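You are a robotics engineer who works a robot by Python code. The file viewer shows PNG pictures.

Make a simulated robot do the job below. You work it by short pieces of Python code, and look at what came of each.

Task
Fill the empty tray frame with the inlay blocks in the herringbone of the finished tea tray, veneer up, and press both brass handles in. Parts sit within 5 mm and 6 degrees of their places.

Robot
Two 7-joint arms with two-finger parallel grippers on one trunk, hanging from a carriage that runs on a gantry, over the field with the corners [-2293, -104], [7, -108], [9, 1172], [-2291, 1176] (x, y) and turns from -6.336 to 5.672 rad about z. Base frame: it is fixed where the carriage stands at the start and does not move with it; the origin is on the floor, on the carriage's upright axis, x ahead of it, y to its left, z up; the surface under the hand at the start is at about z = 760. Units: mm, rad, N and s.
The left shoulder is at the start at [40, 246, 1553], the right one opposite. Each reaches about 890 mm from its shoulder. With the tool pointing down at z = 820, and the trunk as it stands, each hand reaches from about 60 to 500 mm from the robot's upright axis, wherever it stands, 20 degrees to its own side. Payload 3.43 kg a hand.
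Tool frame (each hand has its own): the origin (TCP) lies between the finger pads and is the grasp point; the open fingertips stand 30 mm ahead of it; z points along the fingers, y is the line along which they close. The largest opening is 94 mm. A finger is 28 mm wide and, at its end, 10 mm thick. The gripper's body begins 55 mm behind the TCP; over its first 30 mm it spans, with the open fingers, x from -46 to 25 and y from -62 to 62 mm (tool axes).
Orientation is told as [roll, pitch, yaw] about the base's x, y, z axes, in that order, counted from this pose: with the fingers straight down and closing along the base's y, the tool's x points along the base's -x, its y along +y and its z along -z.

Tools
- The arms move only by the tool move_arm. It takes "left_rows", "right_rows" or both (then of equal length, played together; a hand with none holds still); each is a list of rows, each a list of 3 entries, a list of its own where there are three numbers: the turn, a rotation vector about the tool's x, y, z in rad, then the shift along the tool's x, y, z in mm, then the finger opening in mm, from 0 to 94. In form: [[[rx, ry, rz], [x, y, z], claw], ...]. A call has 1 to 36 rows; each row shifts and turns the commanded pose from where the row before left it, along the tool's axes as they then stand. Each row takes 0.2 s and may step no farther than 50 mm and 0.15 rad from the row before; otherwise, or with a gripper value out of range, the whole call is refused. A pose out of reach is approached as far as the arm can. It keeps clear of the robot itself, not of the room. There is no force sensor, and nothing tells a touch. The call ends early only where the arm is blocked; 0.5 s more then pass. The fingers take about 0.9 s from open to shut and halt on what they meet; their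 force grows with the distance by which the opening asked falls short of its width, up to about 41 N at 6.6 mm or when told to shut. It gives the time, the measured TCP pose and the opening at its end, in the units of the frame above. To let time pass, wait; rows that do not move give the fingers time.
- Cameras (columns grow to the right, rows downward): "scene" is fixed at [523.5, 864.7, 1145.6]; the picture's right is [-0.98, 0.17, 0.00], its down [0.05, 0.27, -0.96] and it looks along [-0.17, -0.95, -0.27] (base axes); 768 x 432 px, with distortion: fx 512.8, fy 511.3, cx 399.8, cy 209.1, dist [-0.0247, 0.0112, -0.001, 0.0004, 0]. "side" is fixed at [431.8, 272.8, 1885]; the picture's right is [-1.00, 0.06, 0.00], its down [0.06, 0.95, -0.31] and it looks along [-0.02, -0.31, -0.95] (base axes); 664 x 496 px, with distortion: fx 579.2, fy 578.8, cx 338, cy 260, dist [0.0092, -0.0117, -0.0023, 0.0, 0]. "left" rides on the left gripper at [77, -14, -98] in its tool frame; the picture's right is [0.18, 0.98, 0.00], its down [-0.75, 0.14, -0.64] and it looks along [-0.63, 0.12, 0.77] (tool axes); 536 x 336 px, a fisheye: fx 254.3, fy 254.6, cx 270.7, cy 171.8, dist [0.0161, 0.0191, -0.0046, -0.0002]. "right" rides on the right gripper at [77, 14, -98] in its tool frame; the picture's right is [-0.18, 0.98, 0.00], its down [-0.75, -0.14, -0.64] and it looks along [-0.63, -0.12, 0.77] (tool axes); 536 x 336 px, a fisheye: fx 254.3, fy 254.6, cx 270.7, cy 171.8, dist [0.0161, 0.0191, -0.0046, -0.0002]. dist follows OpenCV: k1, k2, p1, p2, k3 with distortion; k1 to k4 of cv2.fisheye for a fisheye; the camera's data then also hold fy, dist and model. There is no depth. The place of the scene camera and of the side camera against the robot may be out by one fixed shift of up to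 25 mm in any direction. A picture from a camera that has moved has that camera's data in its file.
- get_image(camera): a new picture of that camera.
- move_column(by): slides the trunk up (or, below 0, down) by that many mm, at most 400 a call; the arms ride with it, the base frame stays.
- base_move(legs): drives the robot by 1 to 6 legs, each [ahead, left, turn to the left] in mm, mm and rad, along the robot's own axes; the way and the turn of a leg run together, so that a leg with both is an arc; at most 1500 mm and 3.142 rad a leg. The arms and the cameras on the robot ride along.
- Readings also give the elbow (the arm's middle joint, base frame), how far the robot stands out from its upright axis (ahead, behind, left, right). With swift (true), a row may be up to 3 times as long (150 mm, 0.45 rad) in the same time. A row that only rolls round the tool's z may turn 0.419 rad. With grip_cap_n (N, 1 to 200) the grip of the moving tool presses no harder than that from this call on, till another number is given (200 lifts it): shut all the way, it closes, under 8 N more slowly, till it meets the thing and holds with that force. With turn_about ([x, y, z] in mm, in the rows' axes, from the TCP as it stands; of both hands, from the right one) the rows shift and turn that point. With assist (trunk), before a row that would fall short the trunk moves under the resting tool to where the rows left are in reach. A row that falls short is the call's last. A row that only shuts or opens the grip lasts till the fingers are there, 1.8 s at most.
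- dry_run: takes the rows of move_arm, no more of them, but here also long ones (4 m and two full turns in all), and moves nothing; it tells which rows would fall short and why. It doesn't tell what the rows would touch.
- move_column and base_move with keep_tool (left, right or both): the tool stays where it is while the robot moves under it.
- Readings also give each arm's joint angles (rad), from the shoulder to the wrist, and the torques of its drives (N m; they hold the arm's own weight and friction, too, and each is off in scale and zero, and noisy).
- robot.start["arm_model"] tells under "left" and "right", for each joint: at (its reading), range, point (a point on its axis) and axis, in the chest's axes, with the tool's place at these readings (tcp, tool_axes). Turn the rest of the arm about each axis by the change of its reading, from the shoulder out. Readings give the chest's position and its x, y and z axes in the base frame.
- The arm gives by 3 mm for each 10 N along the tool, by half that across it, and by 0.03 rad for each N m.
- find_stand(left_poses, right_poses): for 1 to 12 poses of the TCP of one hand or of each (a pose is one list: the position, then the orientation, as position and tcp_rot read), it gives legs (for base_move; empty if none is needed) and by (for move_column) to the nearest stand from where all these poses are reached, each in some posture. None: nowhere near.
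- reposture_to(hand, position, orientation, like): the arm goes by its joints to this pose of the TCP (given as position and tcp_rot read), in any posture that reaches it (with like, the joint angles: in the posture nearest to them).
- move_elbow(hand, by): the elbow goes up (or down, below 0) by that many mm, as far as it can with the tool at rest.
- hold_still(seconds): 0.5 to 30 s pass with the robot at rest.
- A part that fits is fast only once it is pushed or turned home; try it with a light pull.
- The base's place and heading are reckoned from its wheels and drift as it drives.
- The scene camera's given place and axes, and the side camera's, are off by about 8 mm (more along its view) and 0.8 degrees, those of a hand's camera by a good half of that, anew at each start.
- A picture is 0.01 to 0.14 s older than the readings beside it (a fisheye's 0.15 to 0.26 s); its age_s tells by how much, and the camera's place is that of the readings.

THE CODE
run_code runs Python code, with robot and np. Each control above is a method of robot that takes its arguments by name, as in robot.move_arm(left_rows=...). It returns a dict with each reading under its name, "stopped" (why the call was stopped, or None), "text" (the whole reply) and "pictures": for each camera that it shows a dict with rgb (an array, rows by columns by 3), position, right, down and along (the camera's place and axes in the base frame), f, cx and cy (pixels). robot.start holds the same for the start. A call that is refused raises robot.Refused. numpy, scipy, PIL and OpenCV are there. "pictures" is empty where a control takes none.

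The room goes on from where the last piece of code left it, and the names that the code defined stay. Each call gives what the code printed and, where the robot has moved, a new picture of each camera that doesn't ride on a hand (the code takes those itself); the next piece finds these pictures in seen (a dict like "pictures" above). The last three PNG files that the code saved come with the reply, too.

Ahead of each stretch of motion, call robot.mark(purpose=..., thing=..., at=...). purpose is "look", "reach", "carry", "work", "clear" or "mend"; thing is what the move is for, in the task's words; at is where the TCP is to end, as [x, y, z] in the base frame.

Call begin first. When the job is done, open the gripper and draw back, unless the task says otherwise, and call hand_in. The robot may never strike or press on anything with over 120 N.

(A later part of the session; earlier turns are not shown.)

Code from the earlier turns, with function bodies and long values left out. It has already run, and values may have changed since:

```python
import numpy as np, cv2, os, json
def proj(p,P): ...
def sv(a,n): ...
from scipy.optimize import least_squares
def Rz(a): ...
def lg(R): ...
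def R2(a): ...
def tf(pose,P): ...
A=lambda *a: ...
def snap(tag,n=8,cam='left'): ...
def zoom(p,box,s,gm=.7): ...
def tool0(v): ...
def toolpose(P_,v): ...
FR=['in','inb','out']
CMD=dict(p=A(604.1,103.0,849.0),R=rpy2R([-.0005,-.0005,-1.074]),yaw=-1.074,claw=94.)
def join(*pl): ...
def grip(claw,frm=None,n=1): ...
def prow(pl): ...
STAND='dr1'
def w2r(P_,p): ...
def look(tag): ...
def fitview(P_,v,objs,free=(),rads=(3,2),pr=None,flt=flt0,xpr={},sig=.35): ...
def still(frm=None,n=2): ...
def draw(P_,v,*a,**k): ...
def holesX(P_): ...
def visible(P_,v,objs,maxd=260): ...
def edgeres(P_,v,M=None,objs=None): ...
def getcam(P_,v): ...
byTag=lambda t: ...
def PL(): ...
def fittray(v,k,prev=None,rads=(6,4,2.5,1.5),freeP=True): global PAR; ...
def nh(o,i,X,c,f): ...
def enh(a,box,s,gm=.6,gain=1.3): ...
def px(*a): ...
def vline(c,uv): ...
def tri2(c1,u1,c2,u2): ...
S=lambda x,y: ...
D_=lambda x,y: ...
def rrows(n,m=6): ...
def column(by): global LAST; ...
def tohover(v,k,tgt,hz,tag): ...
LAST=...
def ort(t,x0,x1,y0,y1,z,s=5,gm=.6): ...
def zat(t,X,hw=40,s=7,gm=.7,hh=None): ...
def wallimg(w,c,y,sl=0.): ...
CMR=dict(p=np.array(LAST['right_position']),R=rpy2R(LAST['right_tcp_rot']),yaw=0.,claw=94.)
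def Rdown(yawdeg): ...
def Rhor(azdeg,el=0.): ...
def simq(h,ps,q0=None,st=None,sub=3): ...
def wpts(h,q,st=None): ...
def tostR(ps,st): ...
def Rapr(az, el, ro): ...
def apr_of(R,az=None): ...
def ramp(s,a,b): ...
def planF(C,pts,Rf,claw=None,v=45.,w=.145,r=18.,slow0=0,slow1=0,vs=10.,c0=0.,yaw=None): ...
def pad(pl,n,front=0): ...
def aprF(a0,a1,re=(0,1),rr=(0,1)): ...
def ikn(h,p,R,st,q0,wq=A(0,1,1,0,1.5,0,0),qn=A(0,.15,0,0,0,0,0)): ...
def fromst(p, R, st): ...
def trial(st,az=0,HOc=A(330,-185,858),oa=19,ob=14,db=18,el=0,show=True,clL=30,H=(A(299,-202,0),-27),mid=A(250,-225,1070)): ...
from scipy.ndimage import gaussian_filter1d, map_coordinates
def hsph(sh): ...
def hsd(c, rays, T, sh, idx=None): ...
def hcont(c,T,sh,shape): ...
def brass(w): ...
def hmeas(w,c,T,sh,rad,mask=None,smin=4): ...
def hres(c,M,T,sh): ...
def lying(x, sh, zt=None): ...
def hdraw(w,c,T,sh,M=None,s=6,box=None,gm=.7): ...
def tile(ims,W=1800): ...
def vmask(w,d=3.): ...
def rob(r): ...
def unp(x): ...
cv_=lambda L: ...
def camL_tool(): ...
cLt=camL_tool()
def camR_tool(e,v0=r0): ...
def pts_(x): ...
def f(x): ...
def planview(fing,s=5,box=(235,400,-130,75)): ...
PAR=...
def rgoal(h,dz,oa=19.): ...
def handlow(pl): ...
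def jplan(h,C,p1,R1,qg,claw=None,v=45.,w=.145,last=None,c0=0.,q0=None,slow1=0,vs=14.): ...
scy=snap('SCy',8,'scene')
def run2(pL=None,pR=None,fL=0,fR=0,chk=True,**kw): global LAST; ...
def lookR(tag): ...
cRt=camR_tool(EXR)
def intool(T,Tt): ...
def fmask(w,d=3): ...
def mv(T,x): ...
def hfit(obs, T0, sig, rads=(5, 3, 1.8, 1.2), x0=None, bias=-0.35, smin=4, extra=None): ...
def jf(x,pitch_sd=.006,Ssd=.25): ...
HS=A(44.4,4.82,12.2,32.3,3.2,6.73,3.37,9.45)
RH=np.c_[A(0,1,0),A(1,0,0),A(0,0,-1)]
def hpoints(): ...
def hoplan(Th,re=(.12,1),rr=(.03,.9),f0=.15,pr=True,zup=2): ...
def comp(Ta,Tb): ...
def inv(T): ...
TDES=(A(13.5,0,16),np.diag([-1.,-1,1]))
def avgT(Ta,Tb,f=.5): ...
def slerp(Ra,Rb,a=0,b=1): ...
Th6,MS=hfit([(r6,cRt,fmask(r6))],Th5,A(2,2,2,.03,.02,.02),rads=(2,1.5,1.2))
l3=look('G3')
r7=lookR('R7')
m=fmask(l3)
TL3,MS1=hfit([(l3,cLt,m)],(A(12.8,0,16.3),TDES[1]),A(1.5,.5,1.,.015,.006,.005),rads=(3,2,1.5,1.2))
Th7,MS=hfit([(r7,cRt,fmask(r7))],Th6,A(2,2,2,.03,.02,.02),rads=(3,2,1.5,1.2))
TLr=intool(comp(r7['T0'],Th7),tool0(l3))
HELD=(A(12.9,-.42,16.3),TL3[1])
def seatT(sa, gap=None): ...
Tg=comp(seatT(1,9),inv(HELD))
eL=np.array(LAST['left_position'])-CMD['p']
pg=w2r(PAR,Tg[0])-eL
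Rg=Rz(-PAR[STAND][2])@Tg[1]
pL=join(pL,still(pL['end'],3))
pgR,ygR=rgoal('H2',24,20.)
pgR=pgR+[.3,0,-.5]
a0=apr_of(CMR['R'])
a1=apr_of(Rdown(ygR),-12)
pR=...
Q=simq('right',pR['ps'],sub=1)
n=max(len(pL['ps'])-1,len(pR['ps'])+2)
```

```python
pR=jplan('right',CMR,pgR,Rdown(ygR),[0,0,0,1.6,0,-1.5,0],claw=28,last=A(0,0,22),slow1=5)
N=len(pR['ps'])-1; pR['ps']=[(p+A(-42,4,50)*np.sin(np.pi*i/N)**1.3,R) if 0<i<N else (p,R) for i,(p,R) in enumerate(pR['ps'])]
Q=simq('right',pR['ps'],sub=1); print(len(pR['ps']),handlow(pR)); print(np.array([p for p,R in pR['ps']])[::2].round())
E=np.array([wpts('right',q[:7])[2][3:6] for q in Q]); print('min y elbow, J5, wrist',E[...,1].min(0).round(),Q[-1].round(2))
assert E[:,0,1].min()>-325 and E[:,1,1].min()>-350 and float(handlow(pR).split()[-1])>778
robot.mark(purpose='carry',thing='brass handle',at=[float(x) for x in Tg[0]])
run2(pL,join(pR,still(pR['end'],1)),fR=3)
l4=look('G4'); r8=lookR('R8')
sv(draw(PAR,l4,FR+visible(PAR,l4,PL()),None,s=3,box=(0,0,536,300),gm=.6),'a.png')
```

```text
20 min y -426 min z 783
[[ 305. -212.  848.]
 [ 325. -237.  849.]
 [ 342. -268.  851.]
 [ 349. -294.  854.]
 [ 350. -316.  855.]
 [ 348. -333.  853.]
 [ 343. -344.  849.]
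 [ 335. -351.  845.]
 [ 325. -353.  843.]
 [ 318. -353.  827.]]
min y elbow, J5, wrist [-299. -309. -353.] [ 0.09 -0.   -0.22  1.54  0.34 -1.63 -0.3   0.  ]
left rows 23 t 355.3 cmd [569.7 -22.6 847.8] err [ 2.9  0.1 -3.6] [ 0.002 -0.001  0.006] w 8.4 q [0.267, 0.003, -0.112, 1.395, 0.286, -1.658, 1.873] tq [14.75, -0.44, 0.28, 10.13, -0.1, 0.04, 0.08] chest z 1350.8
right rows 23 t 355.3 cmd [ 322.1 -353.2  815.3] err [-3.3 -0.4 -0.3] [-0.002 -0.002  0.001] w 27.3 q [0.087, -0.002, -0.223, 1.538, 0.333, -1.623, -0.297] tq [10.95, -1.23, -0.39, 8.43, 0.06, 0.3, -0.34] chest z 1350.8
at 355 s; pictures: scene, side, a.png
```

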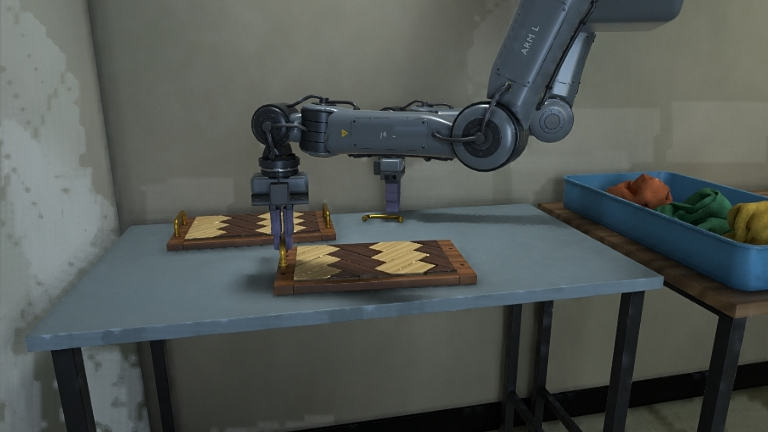

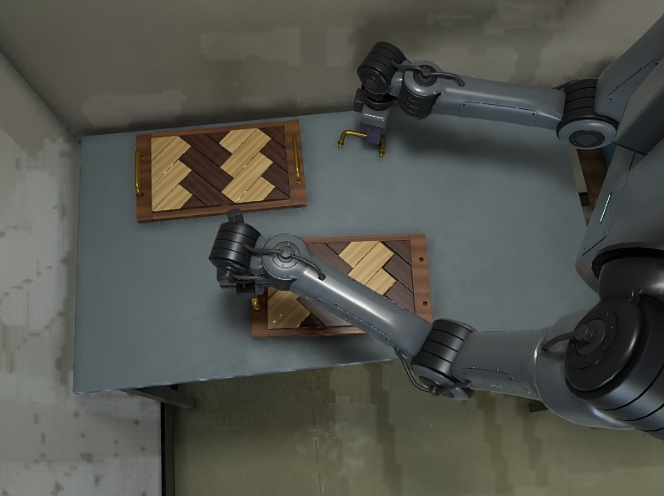

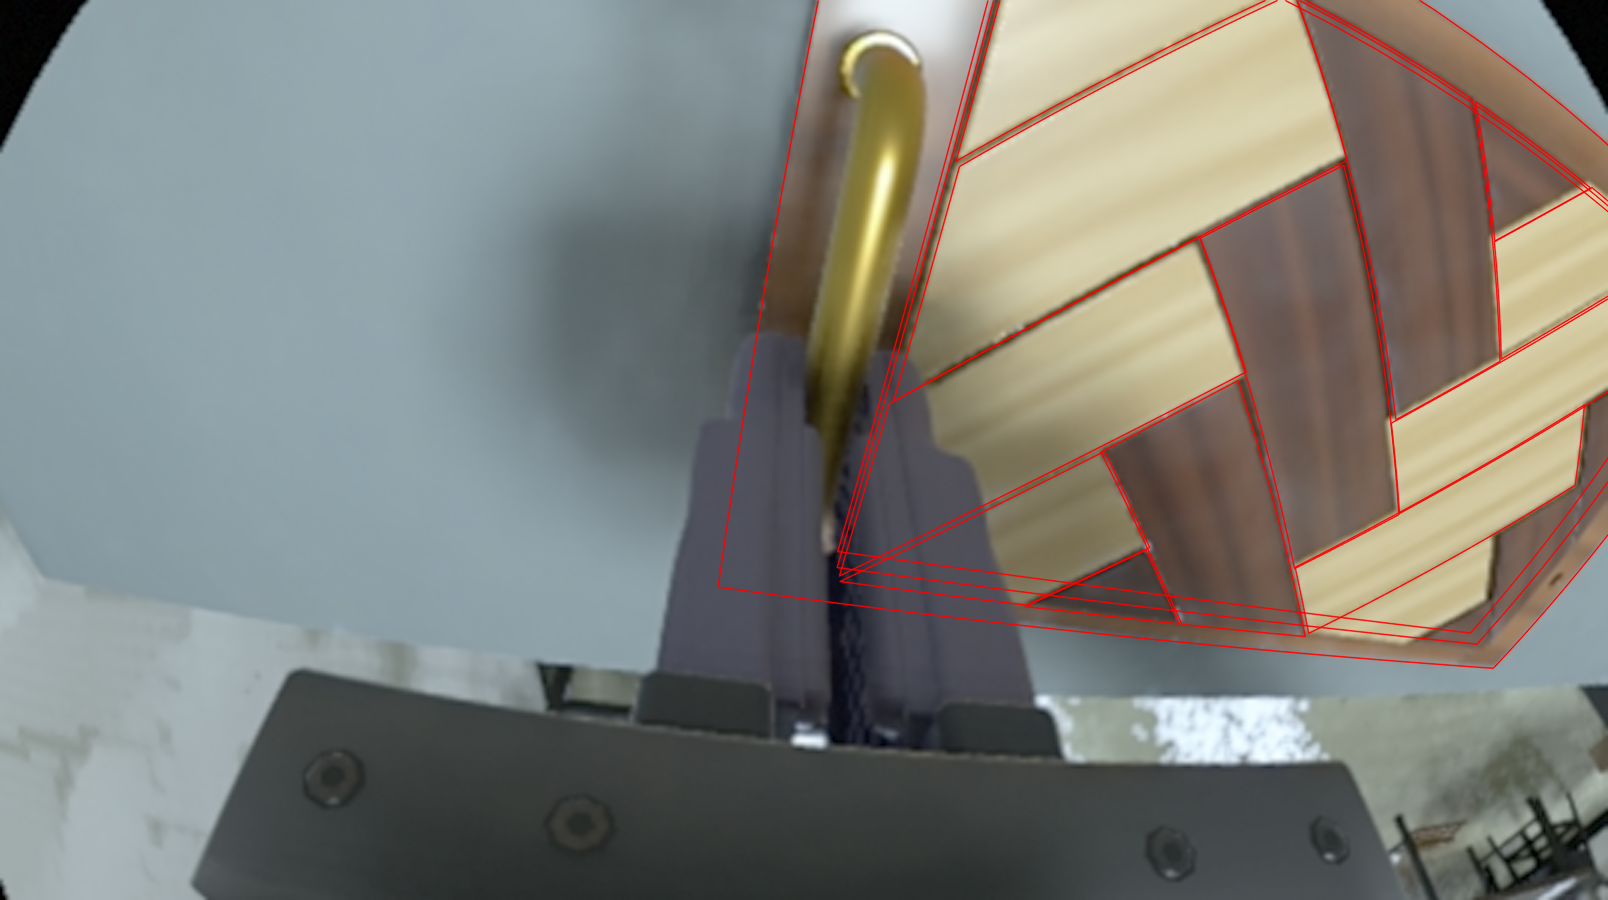

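```python
def pins(w,T,sa,P_=None):
    P_=P_ or PAR; Tw=comp(toolpose(P_,w),T); tr=P_['tray']; out=[]
    for g in(-1,1):
        X=Tw[0]+Tw[1]@A(g*HS[0],0,HS[3]+HS[7]); ab=R2(-tr[2])@(X[:2]-tr[:2]); out.append(np.r_[ab-[sa*P_['hx'][0],g*P_['hy'][0]],X[2]-P_['zt'][0]-P_['H'][0]])
    print('pin tips off their holes (a,b,height): -b',out[0].round(2),' +b',out[1].round(2),'| lean',(Rz(-tr[2])@Tw[1][:,2])[:2].round(4)); return Tw
fittray(l4,None,freeP=False)
print(PAR['vG4'].round(4))
m=fmask(l4); m[125:]=False
TL4,MS1=hfit([(l4,cLt,m)],HELD,A(.7,.3,.7,.015,.006,.004),rads=(2,1.5,1.2)); print(TL4[0].round(2),TL4[1].round(3))
Tw=pins(l4,HELD,1); Tw=pins(l4,TL4,1)
sc_=snap('SCa',12,'scene'); cc=getcam(PAR,sc_); sd_=snap('SDa',12,'side')
o=hdraw(sc_,cc,Tw,HS,s=14,box=(262,225,306,295),gm=.6)
for X in holesX(PAR):
    p_=proj(cc,X[None])[0]; cv2.drawMarker(o,(int((p_[0]-262+.5)*14),int((p_[1]-225+.5)*14)),(0,255,255),cv2.MARKER_CROSS,14,1)
o2=hdraw(l4,cLt,TL4,HS,MS1[0],s=7,box=(245,0,345,140))
th=np.linspace(0,6.28,40)
for X in holesX(PAR):
    for p_ in proj(getcam(PAR,l4),X+np.c_[5.1*np.cos(th),5.1*np.sin(th),0*th]): cv2.circle(o2,(int((p_[0]-245+.5)*7),int((p_[1]+.5)*7)),1,(0,255,0),-1)
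sv(tile([o,o2]),'a.png')
```

```text
G4 sd [0.0681, 0.1656, 0.1613, 0.0014, 0.0007, 0.0008]
   out [(0, 12, 's', -0.15), (1, 22, 'F', -0.0), (2, 45, 's', 0.07), (3, 14, 's', 0.18)]
   pL8 [(1, 12, 'F', -0.27)]
   pL7 [(3, 15, 'F', 0.67)]
   pD9 [(2, 11, 's', -0.1)]
   pD8 [(2, 1, 's', -0.67), (3, 6, 's', 0.91)]
   pD7 [(0, 1, 's', -1.31)]
   pD6 [(3, 14, 's', 0.04)]
   pD5 [(2, 10, 's', 0.09)]
   pL3 [(3, 1, 's', -1.34)]
   pL2 [(0, 6, 's', 0.09), (3, 24, 's', -1.36)]
   placed {'pL8': [1.76, -0.72, -0.11], 'pL7': [0.9, -1.0, 0.07], 'pD9': [2.69, 0.84, 0.1], 'pD8': [2.79, 0.9, 0.46], 'pD7': [2.12, -0.08, -0.32], 'pD6': [1.5, -0.6, 0.11], 'pD5': [1.5, -0.61, -0.03], 'pL3': [2.87, 0.33, -0.04], 'pL2': [3.21, -1.21, 0.21]}
[ 0.2896  0.6908 -0.9083  0.0032  0.0028  0.0016]
fit [ 0.235  0.327  1.612  0.002 -0.001 -0.002] sd [0.183 0.086 0.457 0.004 0.005 0.002] [(233, 0.22)]
[13.13 -0.09 17.91] [[-1.     0.     0.001]
 [-0.    -1.     0.007]
 [ 0.001  0.007  1.   ]]
pin tips off their holes (a,b,height): -b [ 0.18 -0.1   7.56]  +b [-0.51  0.2   8.  ] | lean [-0.0023  0.0049]
pin tips off their holes (a,b,height): -b [ 0.02 -0.29  5.91]  +b [-0.81  0.01  6.42] | lean [-0.0003  0.0057]
at 355 s; pictures: a.png
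```

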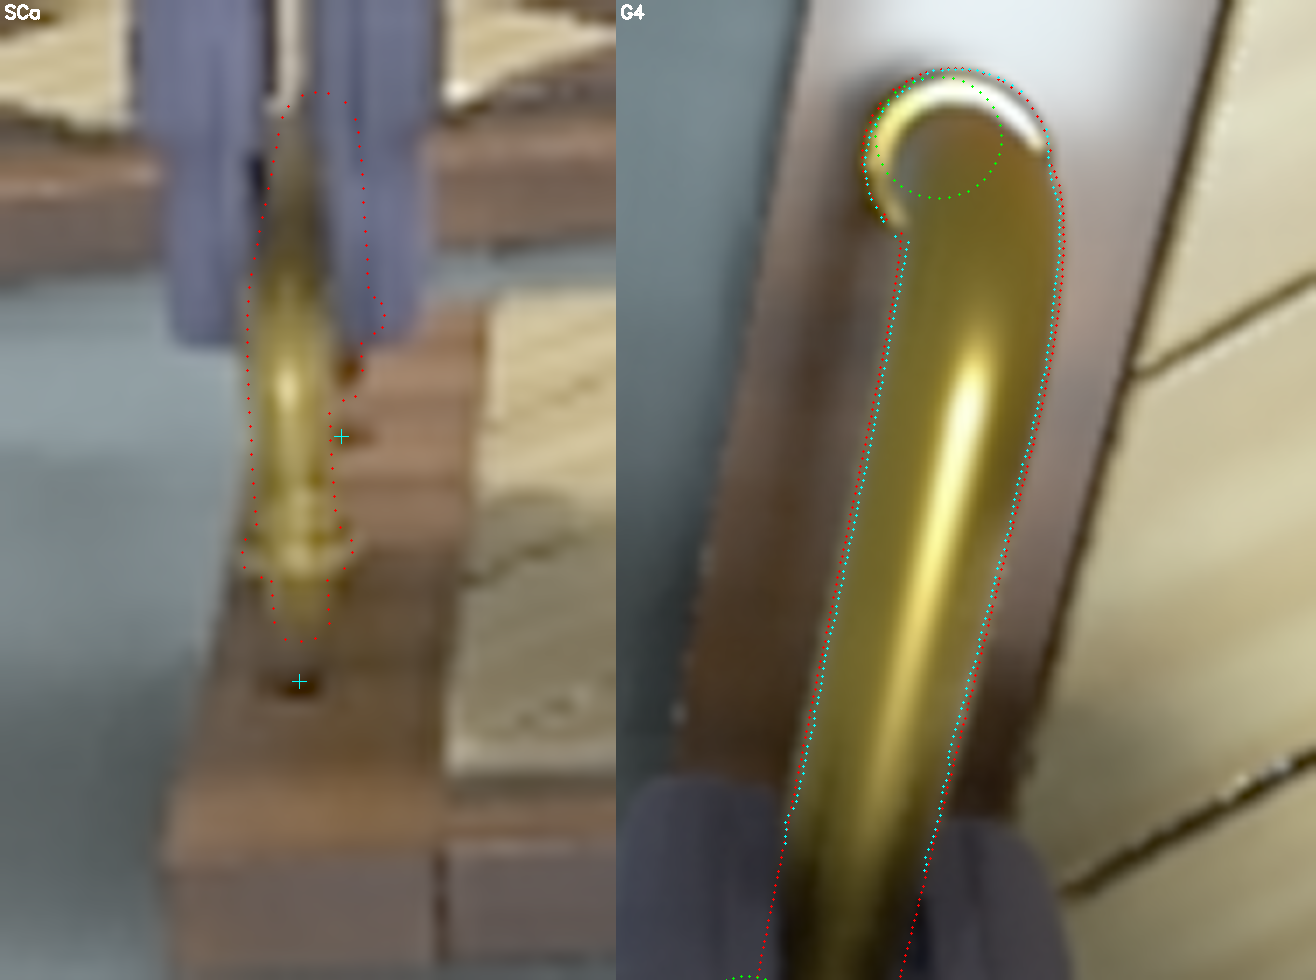

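```python
HELD=avgT(HELD,TL4,.5)
def tocmdH(w,T,Tg):
    Tt=toolpose(PAR,w); Tn=comp(Tg,inv(T)); Rd=Rz(-PAR[STAND][2]); return w['cmd']['p']+Rd@(Tn[0]-Tt[0]),Rd@Tn[1]@Tt[1].T@Rd.T@w['cmd']['R']
pg,Rg=tocmdH(l4,HELD,seatT(1,-5)); print((pg-CMD['p']).round(2),lg(Rg@CMD['R'].T).round(4))
robot.mark(purpose='work',thing='brass handle',at=[float(x) for x in comp(seatT(1),inv(HELD))[0]])
pl=planF(CMD,[np.r_[pg[:2],CMD['p'][2]-3],pg],slerp(CMD['R'],Rg,0,.3),v=2.6,r=2); run2(join(pl,still(pl['end'],2)))
def checkH(tag,prev,sa,box=(262,235,306,295)):
    w=look(tag); fittray(w,None,prev,freeP=False); m=fmask(w); m[125:]=False
    T,MS1=hfit([(w,cLt,m)],HELD,A(.7,.3,1.5,.015,.008,.004),rads=(2,1.5,1.2)); print('held',T[0].round(2),lg(T[1]@HELD[1].T).round(4),'tool-cmd',(w2r(PAR,toolpose(PAR,w)[0])-w['cmd']['p']).round(2))
    pins(w,HELD,sa); Tw=pins(w,T,sa); sc_=snap('SC'+tag,12,'scene'); cc=getcam(PAR,sc_)
    sv(tile([zoom(sc_,box,14,.6),hdraw(sc_,cc,seatT(sa),HS,s=14,box=box,gm=.6),hdraw(w,cLt,HELD,HS,MS1[0],s=6,box=(245,0,345,140))],1900),'a.png'); return w,T
l5,TL5=checkH('G5',l4,1)
```

```text
[  0.32   0.35 -12.04] [-0.0054 -0.0011 -0.0086]
left rows 8 t 357.0 cmd [570.  -22.3 835.7] err [ 3.2  0.9 -1. ] [ 0.007 -0.     0.009] w 8.4 q [0.264, -0.003, -0.103, 1.368, 0.283, -1.625, 1.862] tq [13.84, -0.26, -0.28, 9.61, -0.08, -0.38, 0.04] chest z 1350.8
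G5 sd [0.0604, 0.1761, 0.1552, 0.0014, 0.0007, 0.0009]
   out [(0, 5, 's', -0.17), (1, 20, 'F', 0.05), (2, 46, 's', 0.02), (3, 11, 's', 0.38)]
   pL8 [(1, 13, 'F', -0.17)]
   pL7 [(3, 15, 'F', 0.71)]
   pD9 [(2, 11, 's', -0.21)]
   pD8 [(2, 1, 's', -0.59), (3, 5, 's', -0.13)]
   pD6 [(3, 14, 's', -0.02)]
   pD5 [(2, 7, 's', 0.09)]
   pL2 [(3, 24, 's', -1.56)]
   placed {'pL8': [1.76, -0.72, -0.11], 'pL7': [0.9, -1.0, 0.07], 'pD9': [2.69, 0.84, 0.1], 'pD8': [2.79, 0.9, 0.46], 'pD6': [1.5, -0.6, 0.11], 'pD5': [1.5, -0.61, -0.03], 'pL2': [3.21, -1.21, 0.21]}
fit [-0.     0.27   1.772  0.002  0.001 -0.   ] sd [0.21  0.087 0.53  0.004 0.007 0.002] [(236, 0.15)]
held [13.02  0.01 18.88] [ 0.002   0.0014 -0.    ] tool-cmd [ 3.3   0.85 -3.03]
pin tips off their holes (a,b,height): -b [-0.13  0.63 -4.  ]  +b [-0.21  0.93 -3.8 ] | lean [0.0004 0.0022]
pin tips off their holes (a,b,height): -b [-0.3   0.58 -5.71]  +b [-0.38  0.88 -5.64] | lean [0.0024 0.0009]
at 357 s; pictures: scene, side, a.png
```

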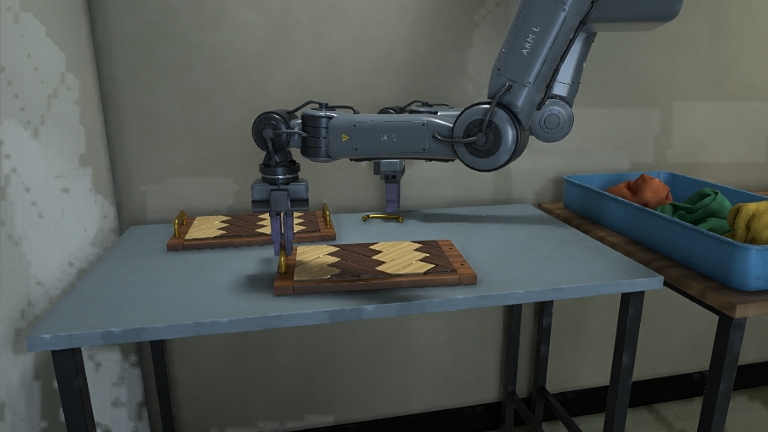

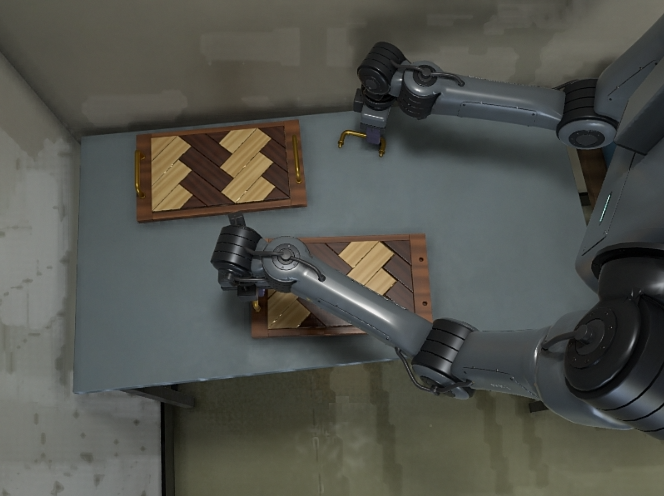

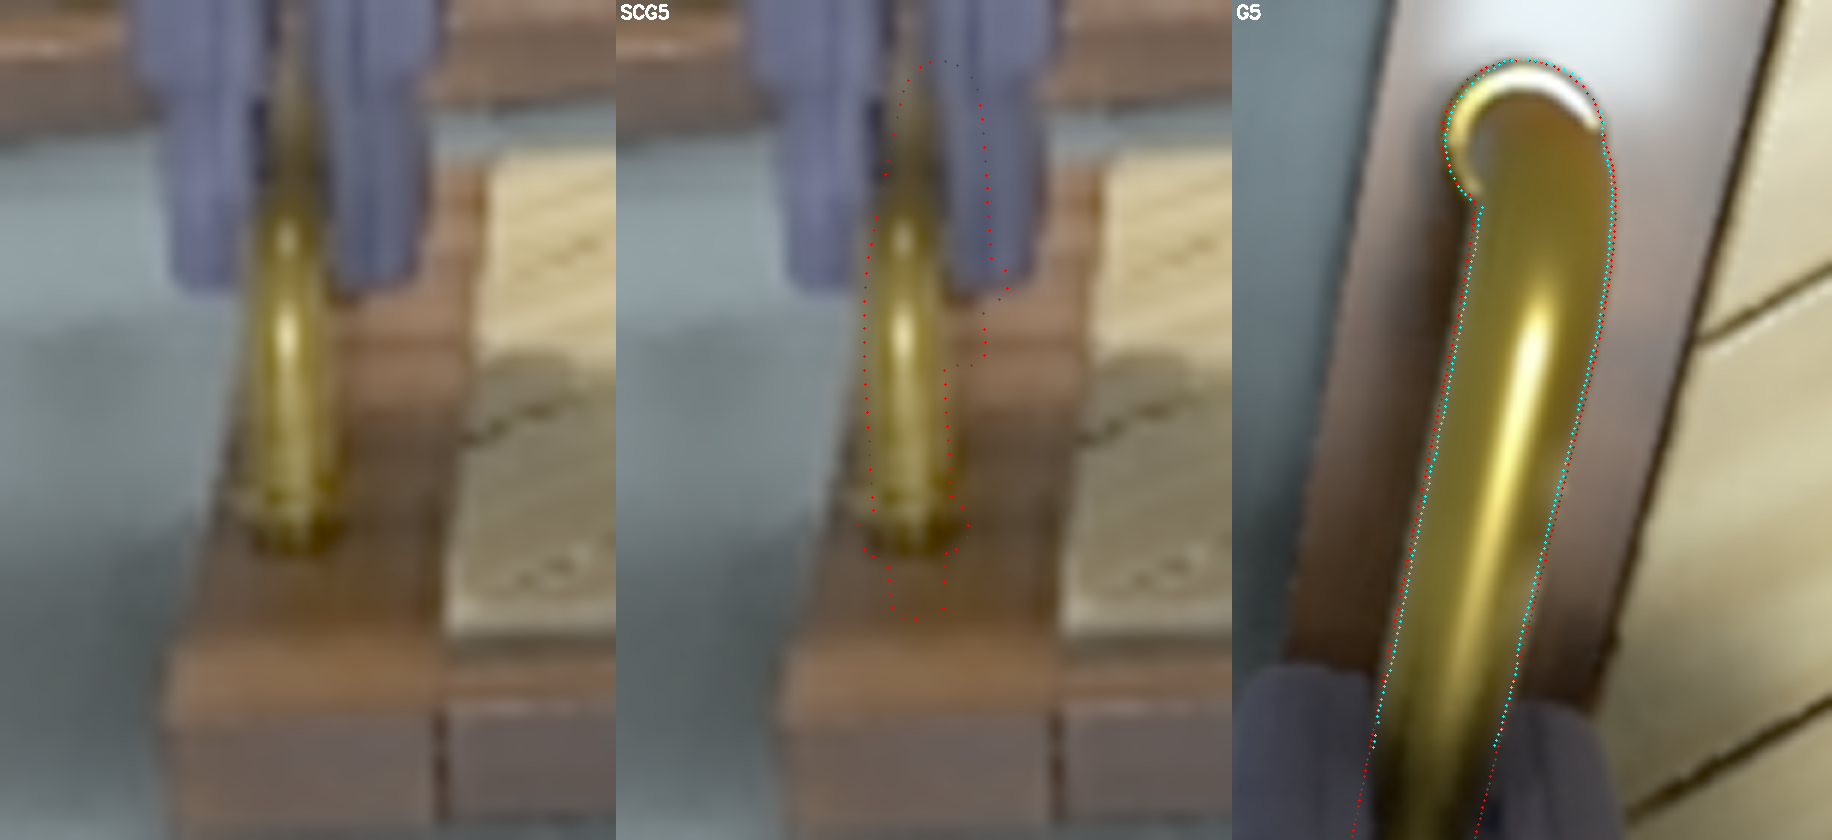

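```python
z5=LAST['left_position'][2]; Rk=CMD['R'].copy()
pl=planF(CMD,[CMD['p']+[0,-.3,-14]],lambda s:Rk,v=2.8); run2(join(pl,still(pl['end'],2)))
print('went down',round(z5-LAST['left_position'][2],2))
l6,TL6=checkH('G6',l5,1)
```

```text
left rows 9 t 358.9 cmd [570.  -22.6 821.7] err [4.6 2.  5.1] [0.006 0.004 0.007] w 8.4 q [0.267, -0.009, -0.096, 1.346, 0.281, -1.607, 1.855] tq [7.98, 0.72, 0.91, 3.24, -0.08, 1.18, 0.02] chest z 1350.9
went down 7.9
G6 sd [0.1133, 0.2581, 0.2205, 0.0019, 0.0016, 0.0019]
   out [(0, 1, 's', -0.67), (1, 17, 'F', -0.69), (2, 5, 's', 2.46)]
   pL8 [(1, 15, 'F', 0.03)]
   pL7 [(3, 12, 'F', 1.01)]
   pD9 [(2, 11, 's', 0.1)]
   pD8 [(2, 1, 's', 0.78), (3, 6, 's', 0.28)]
   pD6 [(3, 17, 's', 0.05)]
   pD5 [(2, 3, 's', -0.19)]
   pL2 [(3, 5, 's', -3.05)]
   placed {'pL8': [1.76, -0.72, -0.11], 'pL7': [0.9, -1.0, 0.07], 'pD9': [2.69, 0.84, 0.1], 'pD8': [2.79, 0.9, 0.46], 'pD6': [1.5, -0.6, 0.11], 'pD5': [1.5, -0.61, -0.03], 'pL2': [3.21, -1.21, 0.21]}
fit [-0.032  0.276  1.798 -0.002  0.002 -0.001] sd [0.219 0.087 0.523 0.004 0.007 0.002] [(235, 0.14)]
held [12.99  0.02 18.9 ] [-0.0016  0.0018 -0.0006] tool-cmd [ 2.85 -0.25  0.19]
pin tips off their holes (a,b,height): -b [ -0.62  -0.9  -14.67]  +b [ -0.48  -0.6  -14.65] | lean [0.0016 0.0002]
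pin tips off their holes (a,b,height): -b [ -0.91  -0.94 -16.39]  +b [ -0.83  -0.64 -16.53] | lean [ 0.     -0.0016]
at 359 s; pictures: scene, side, a.png
```

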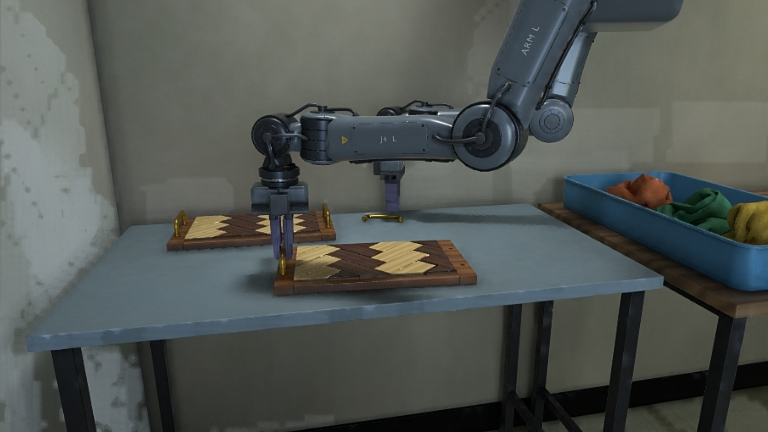

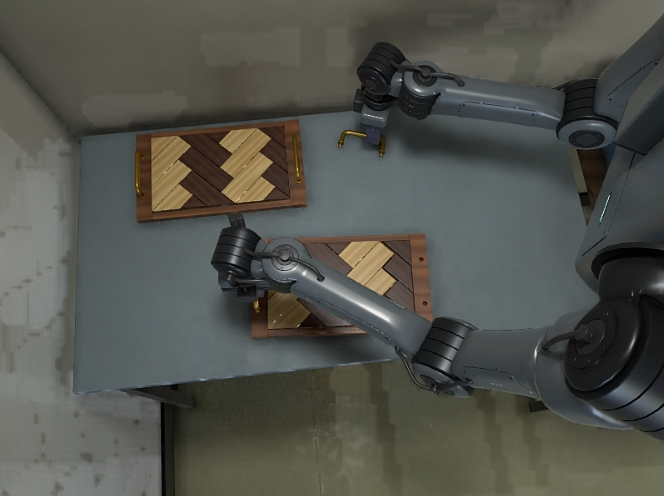

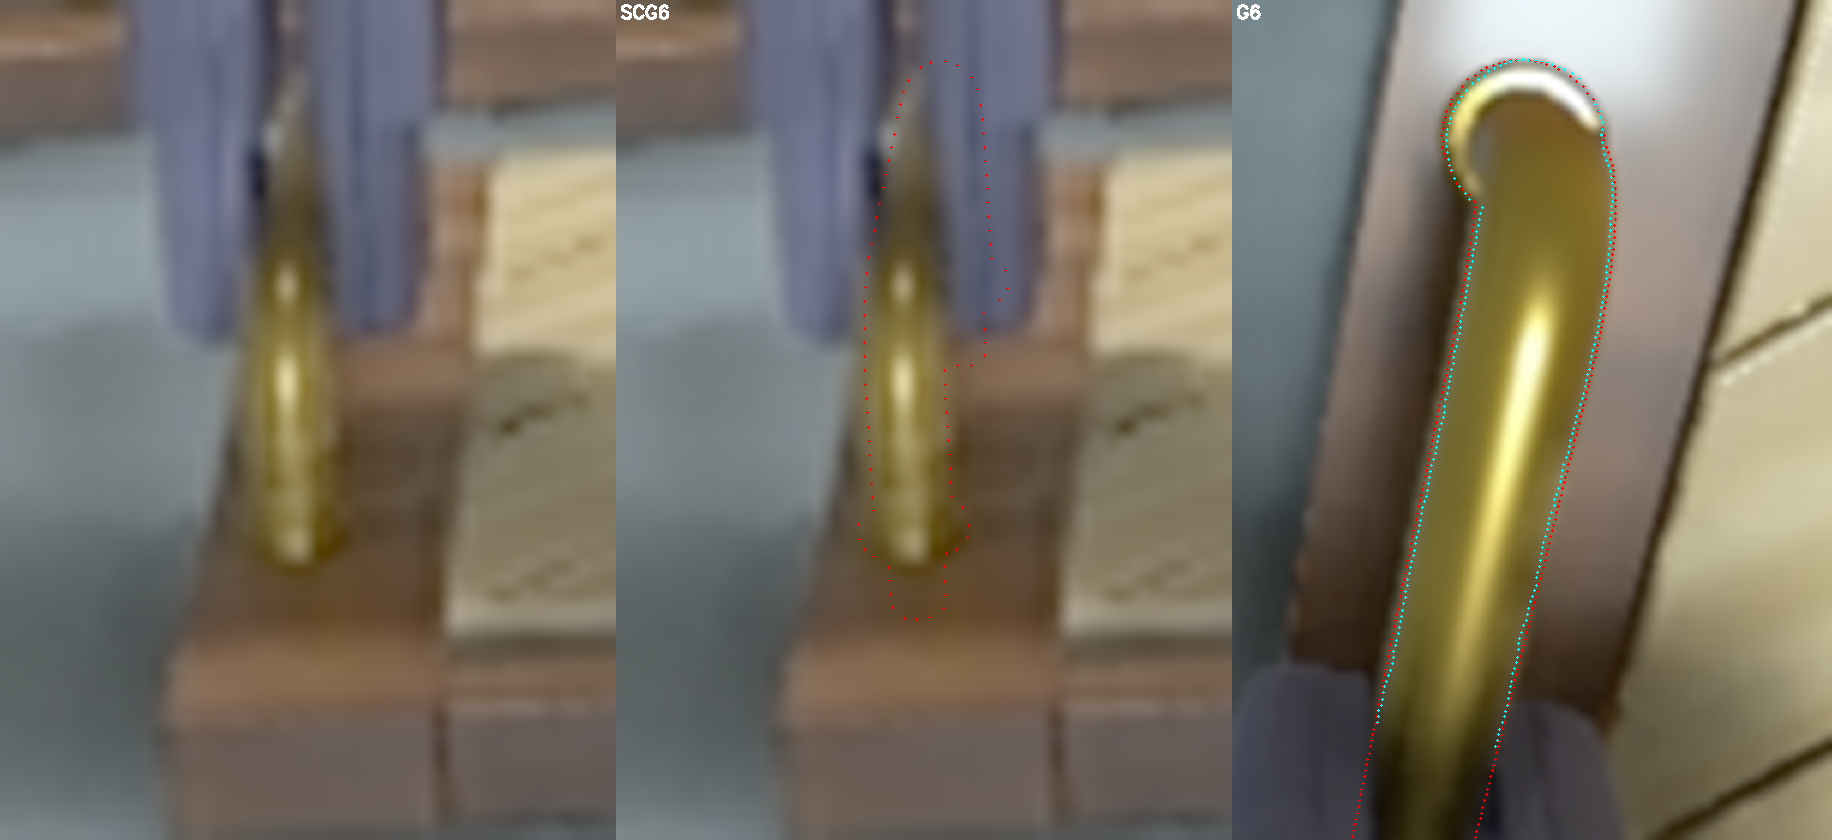

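```python
def refitview(w,prev):
    global PAR
    key='v'+w['tag']; m=PAR['v'+prev['tag']].copy(); PAR[key]=m.copy(); ob=FR+visible(PAR,w,PL()); w['objs']=ob
    PAR=fitview(PAR,w,ob,flt=nh,rads=(5,3.5,2.5,1.5),pr=(m,A(1.5,1.5,2.,.004,.004,.004))); print(w['tag'],PAR[key].round(4)); edgeres(PAR,w)
refitview(l6,l5); print([toolpose(PAR,w)[0].round(2) for w in(l4,l5,l6)]); print([w['rd']['left_position'] for w in(l4,l5,l6)])
pins(l6,HELD,1); pins(l6,(A(12.9,-.42,16.3),HELD[1]),1)
sv(draw(PAR,l6,FR+visible(PAR,l6,PL()),None,s=4,box=(220,0,536,240),gm=.6),'a.png')
# the right camera's picture from the hover over the second handle
sv(zoom(lookR('R9'),(0,0,536,260),3,.6),'b.png')
```

```text
G6 [-0.4302  0.2453 -1.0336  0.0004  0.0015  0.0002]
   out [(0, 3, 's', -0.17), (2, 45, 's', 0.16), (3, 10, 's', 0.22)]
   pL8 [(1, 14, 'F', -0.1)]
   pL7 [(3, 15, 'F', 0.91)]
   pD9 [(2, 6, 's', -0.25)]
   pD8 [(3, 8, 's', -0.63)]
   pD6 [(3, 15, 's', 0.05)]
   pD5 [(2, 4, 's', -0.16)]
   pL2 [(3, 24, 's', -1.61)]
[array([573.75, -22.67, 843.61]), array([573.88, -21.67, 832.71]), array([574.61, -22.03, 826.56])]
[[572.6, -22.5, 844.2], [573.2, -21.4, 834.7], [574.6, -20.6, 826.8]]
pin tips off their holes (a,b,height): -b [  0.39   0.23 -10.09]  +b [ 0.42  0.53 -9.98] | lean [-0.0021  0.0013]
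pin tips off their holes (a,b,height): -b [ 0.55  0.34 -9.28]  +b [ 0.58  0.64 -9.17] | lean [-0.0021  0.0013]
at 359 s; pictures: a.png, b.png
```

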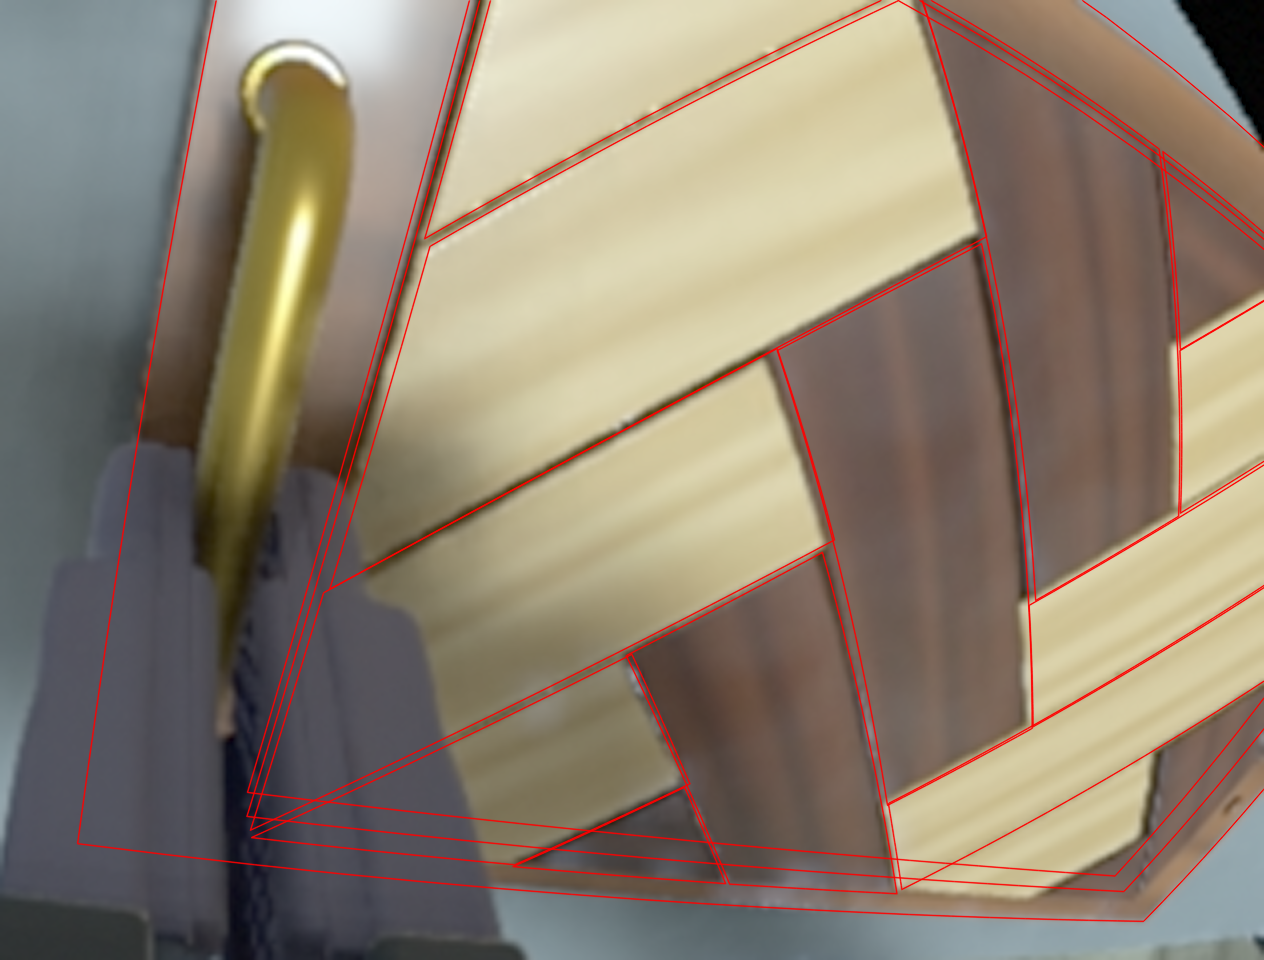

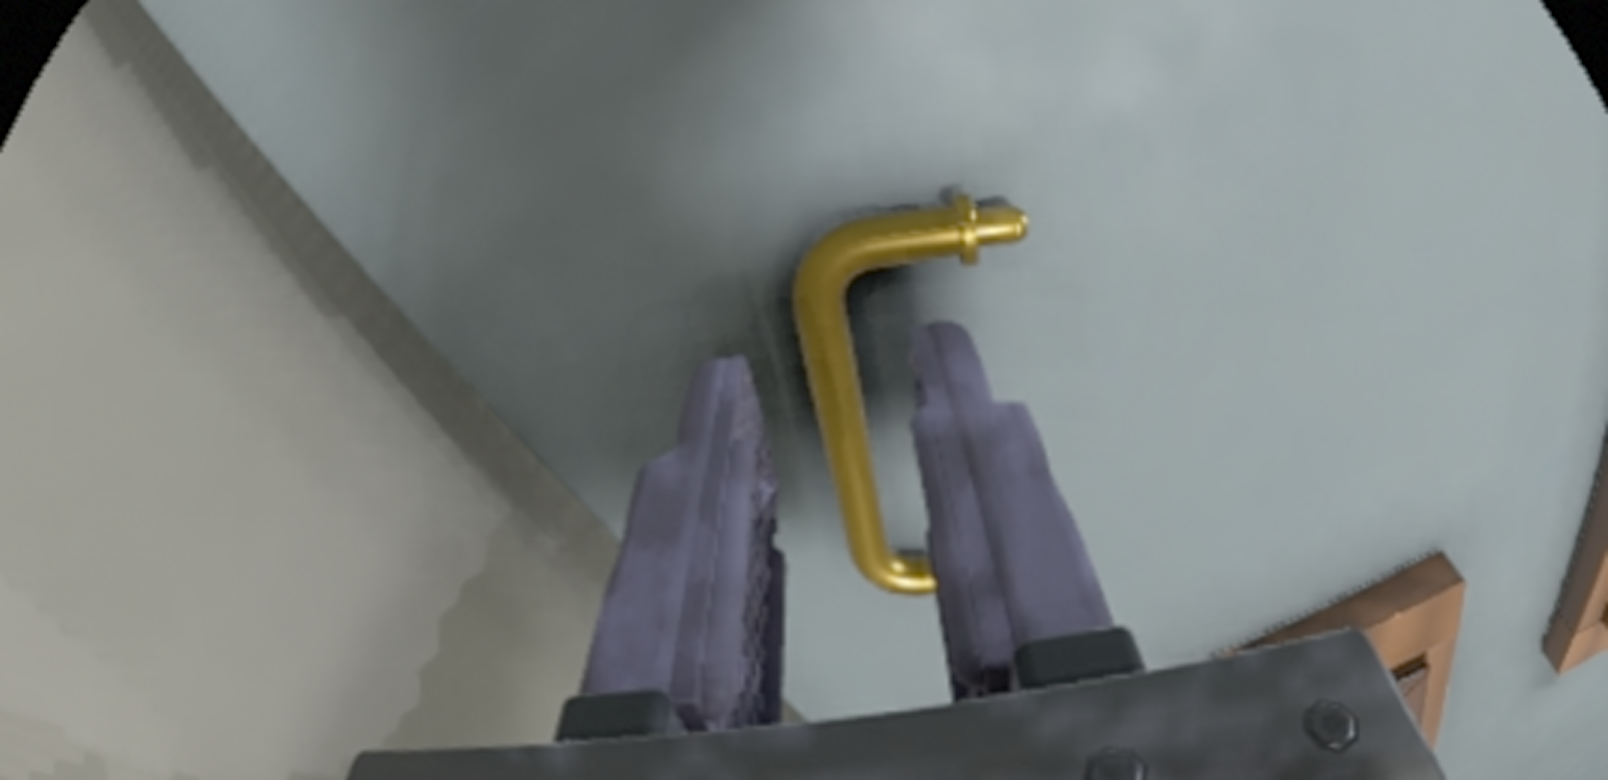

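```python
pl=planF(CMD,[CMD['p']+[0,0,-6]],lambda s:Rk,v=3); run2(join(pl,still(pl['end'],2)))
l7=look('G7'); refitview(l7,l6); print([toolpose(PAR,w)[0].round(2) for w in(l6,l7)]); pins(l7,HELD,1)
def shift(a,b,box):
    # picture shift (px) from a to b inside box
    x0,y0,x1,y1=box; f=lambda w:np.ascontiguousarray(w['rgbf'].mean(2)); A_=f(a); B_=f(b); yy,xx=np.mgrid[y0:y1,x0:x1].astype(float); T=A_[y0:y1,x0:x1]
    g=lambda x:(map_coordinates(B_,[yy+x[1],xx+x[0]],order=3)*x[2]+x[3]-T).ravel()
    return least_squares(g,[0,0,1,0],loss='soft_l1',f_scale=4).x[:2].round(2)
sc7=snap('SCG7',12,'scene'); sc6=byTag('SCG6'); sc5=byTag('SCG5')
print('scene: fingers',shift(sc6,sc7,(271,252,279,262)),'leg',shift(sc6,sc7,(279,252,287,268)),'frame',shift(sc6,sc7,(272,279,300,298)),'frame since before',shift(scy,sc7,(272,279,300,298)))
print('hand picture: handle',shift(l6,l7,(278,8,310,70)),'blocks',shift(l6,l7,(420,30,500,150)))
sv(tile([zoom(w,(262,235,306,300),13,.6) for w in(sc5,sc6,sc7)]),'a.png')
```

```text
left rows 6 t 360.2 cmd [570.  -22.6 815.7] err [4.3 1.6 8.8] [0.004 0.003 0.007] w 8.4 q [0.269, -0.012, -0.094, 1.332, 0.283, -1.597, 1.854] tq [6.42, -0.03, 0.46, 1.76, -0.22, 1.63, 0.06] chest z 1350.8
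G7 [-0.0415  0.1686 -0.4278  0.0008  0.0003  0.001 ]
   out [(0, 1, 's', -0.23), (2, 40, 's', 0.19), (3, 10, 's', 0.3)]
   pL8 [(1, 15, 'F', -0.09)]
   pL7 [(3, 15, 'F', 0.87)]
   pD9 [(2, 8, 's', -0.05)]
   pD8 [(2, 1, 's', -0.4), (3, 8, 's', -0.42)]
   pD6 [(3, 16, 's', 0.08)]
   pD5 [(2, 4, 's', -0.21)]
   pL2 [(3, 22, 's', -1.34)]
[array([574.61, -22.03, 826.56]), array([574.56, -22.43, 823.83])]
pin tips off their holes (a,b,height): -b [  0.45  -0.12 -12.87]  +b [  0.48   0.18 -12.68] | lean [-0.0003  0.0022]
scene: fingers [0.02 0.98] leg [-0.07  0.02] frame [-0.    0.03] frame since before [-0.01  0.05]
hand picture: handle [0.55 1.31] blocks [2.31 2.41]
at 360 s; pictures: scene, side, a.png
```

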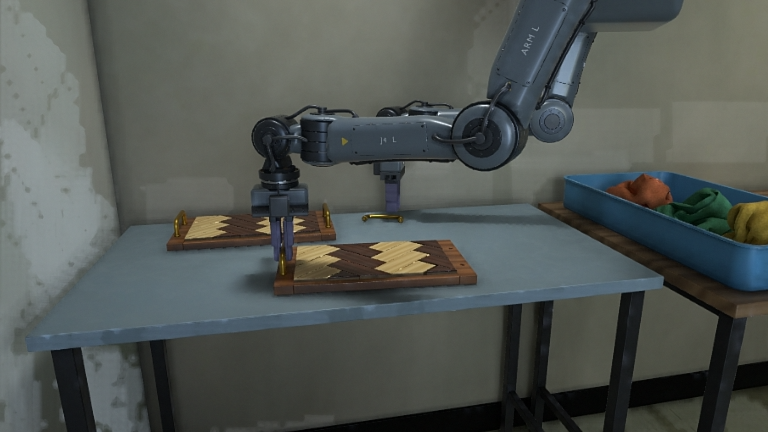

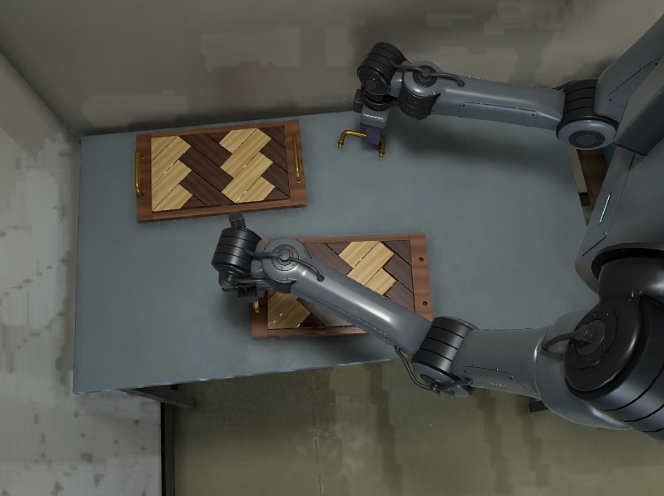

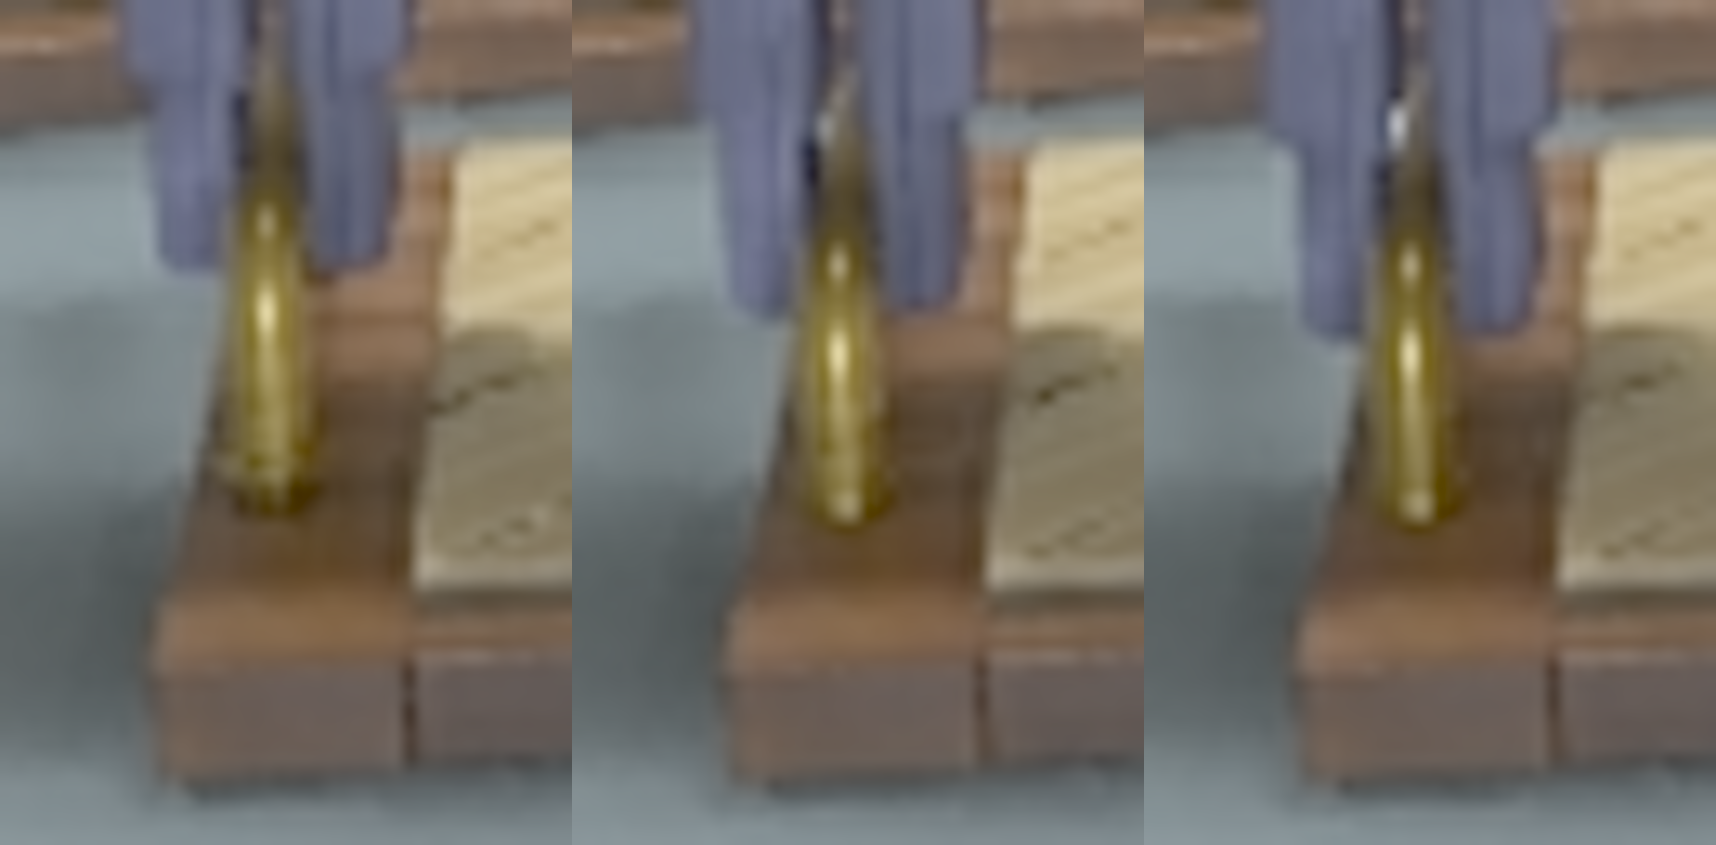

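```python
pl=planF(CMD,[A(CMD['p'][0],CMD['p'][1],831.8)],lambda s:Rk,v=5,slow1=4,vs=2.5); run2(join(pl,still(pl['end'],2)))
l8=look('G8'); sc8=snap('SCG8',12,'scene')
print('scene: fingers',shift(sc7,sc8,(271,252,279,262)),'leg',shift(sc7,sc8,(279,252,287,268)),'frame',shift(sc7,sc8,(272,279,300,298)),'far end',shift(sc7,sc8,(455,270,482,290)))
print('hand picture: handle',shift(l7,l8,(278,8,310,70)),'blocks',shift(l7,l8,(420,30,500,150)))
sv(tile([zoom(w,(262,235,306,300),13,.6) for w in(sc7,sc8)]),'a.png')
```

```text
left rows 8 t 362.5 cmd [570.  -22.6 831.8] err [ 2.   2.  -1.6] [0.005 0.004 0.007] w 8.4 q [0.264, -0.007, -0.096, 1.36, 0.288, -1.621, 1.848] tq [16.62, 0.08, 0.64, 10.52, -0.13, 0.27, -0.03] chest z 1350.8
scene: fingers [ 0.43 -2.55] leg [ 0.18 -8.53] frame [0.1  0.13] far end [0.94 0.  ]
hand picture: handle [-0.18  0.08] blocks [-4.08 -3.61]
at 363 s; pictures: scene, side, a.png
```

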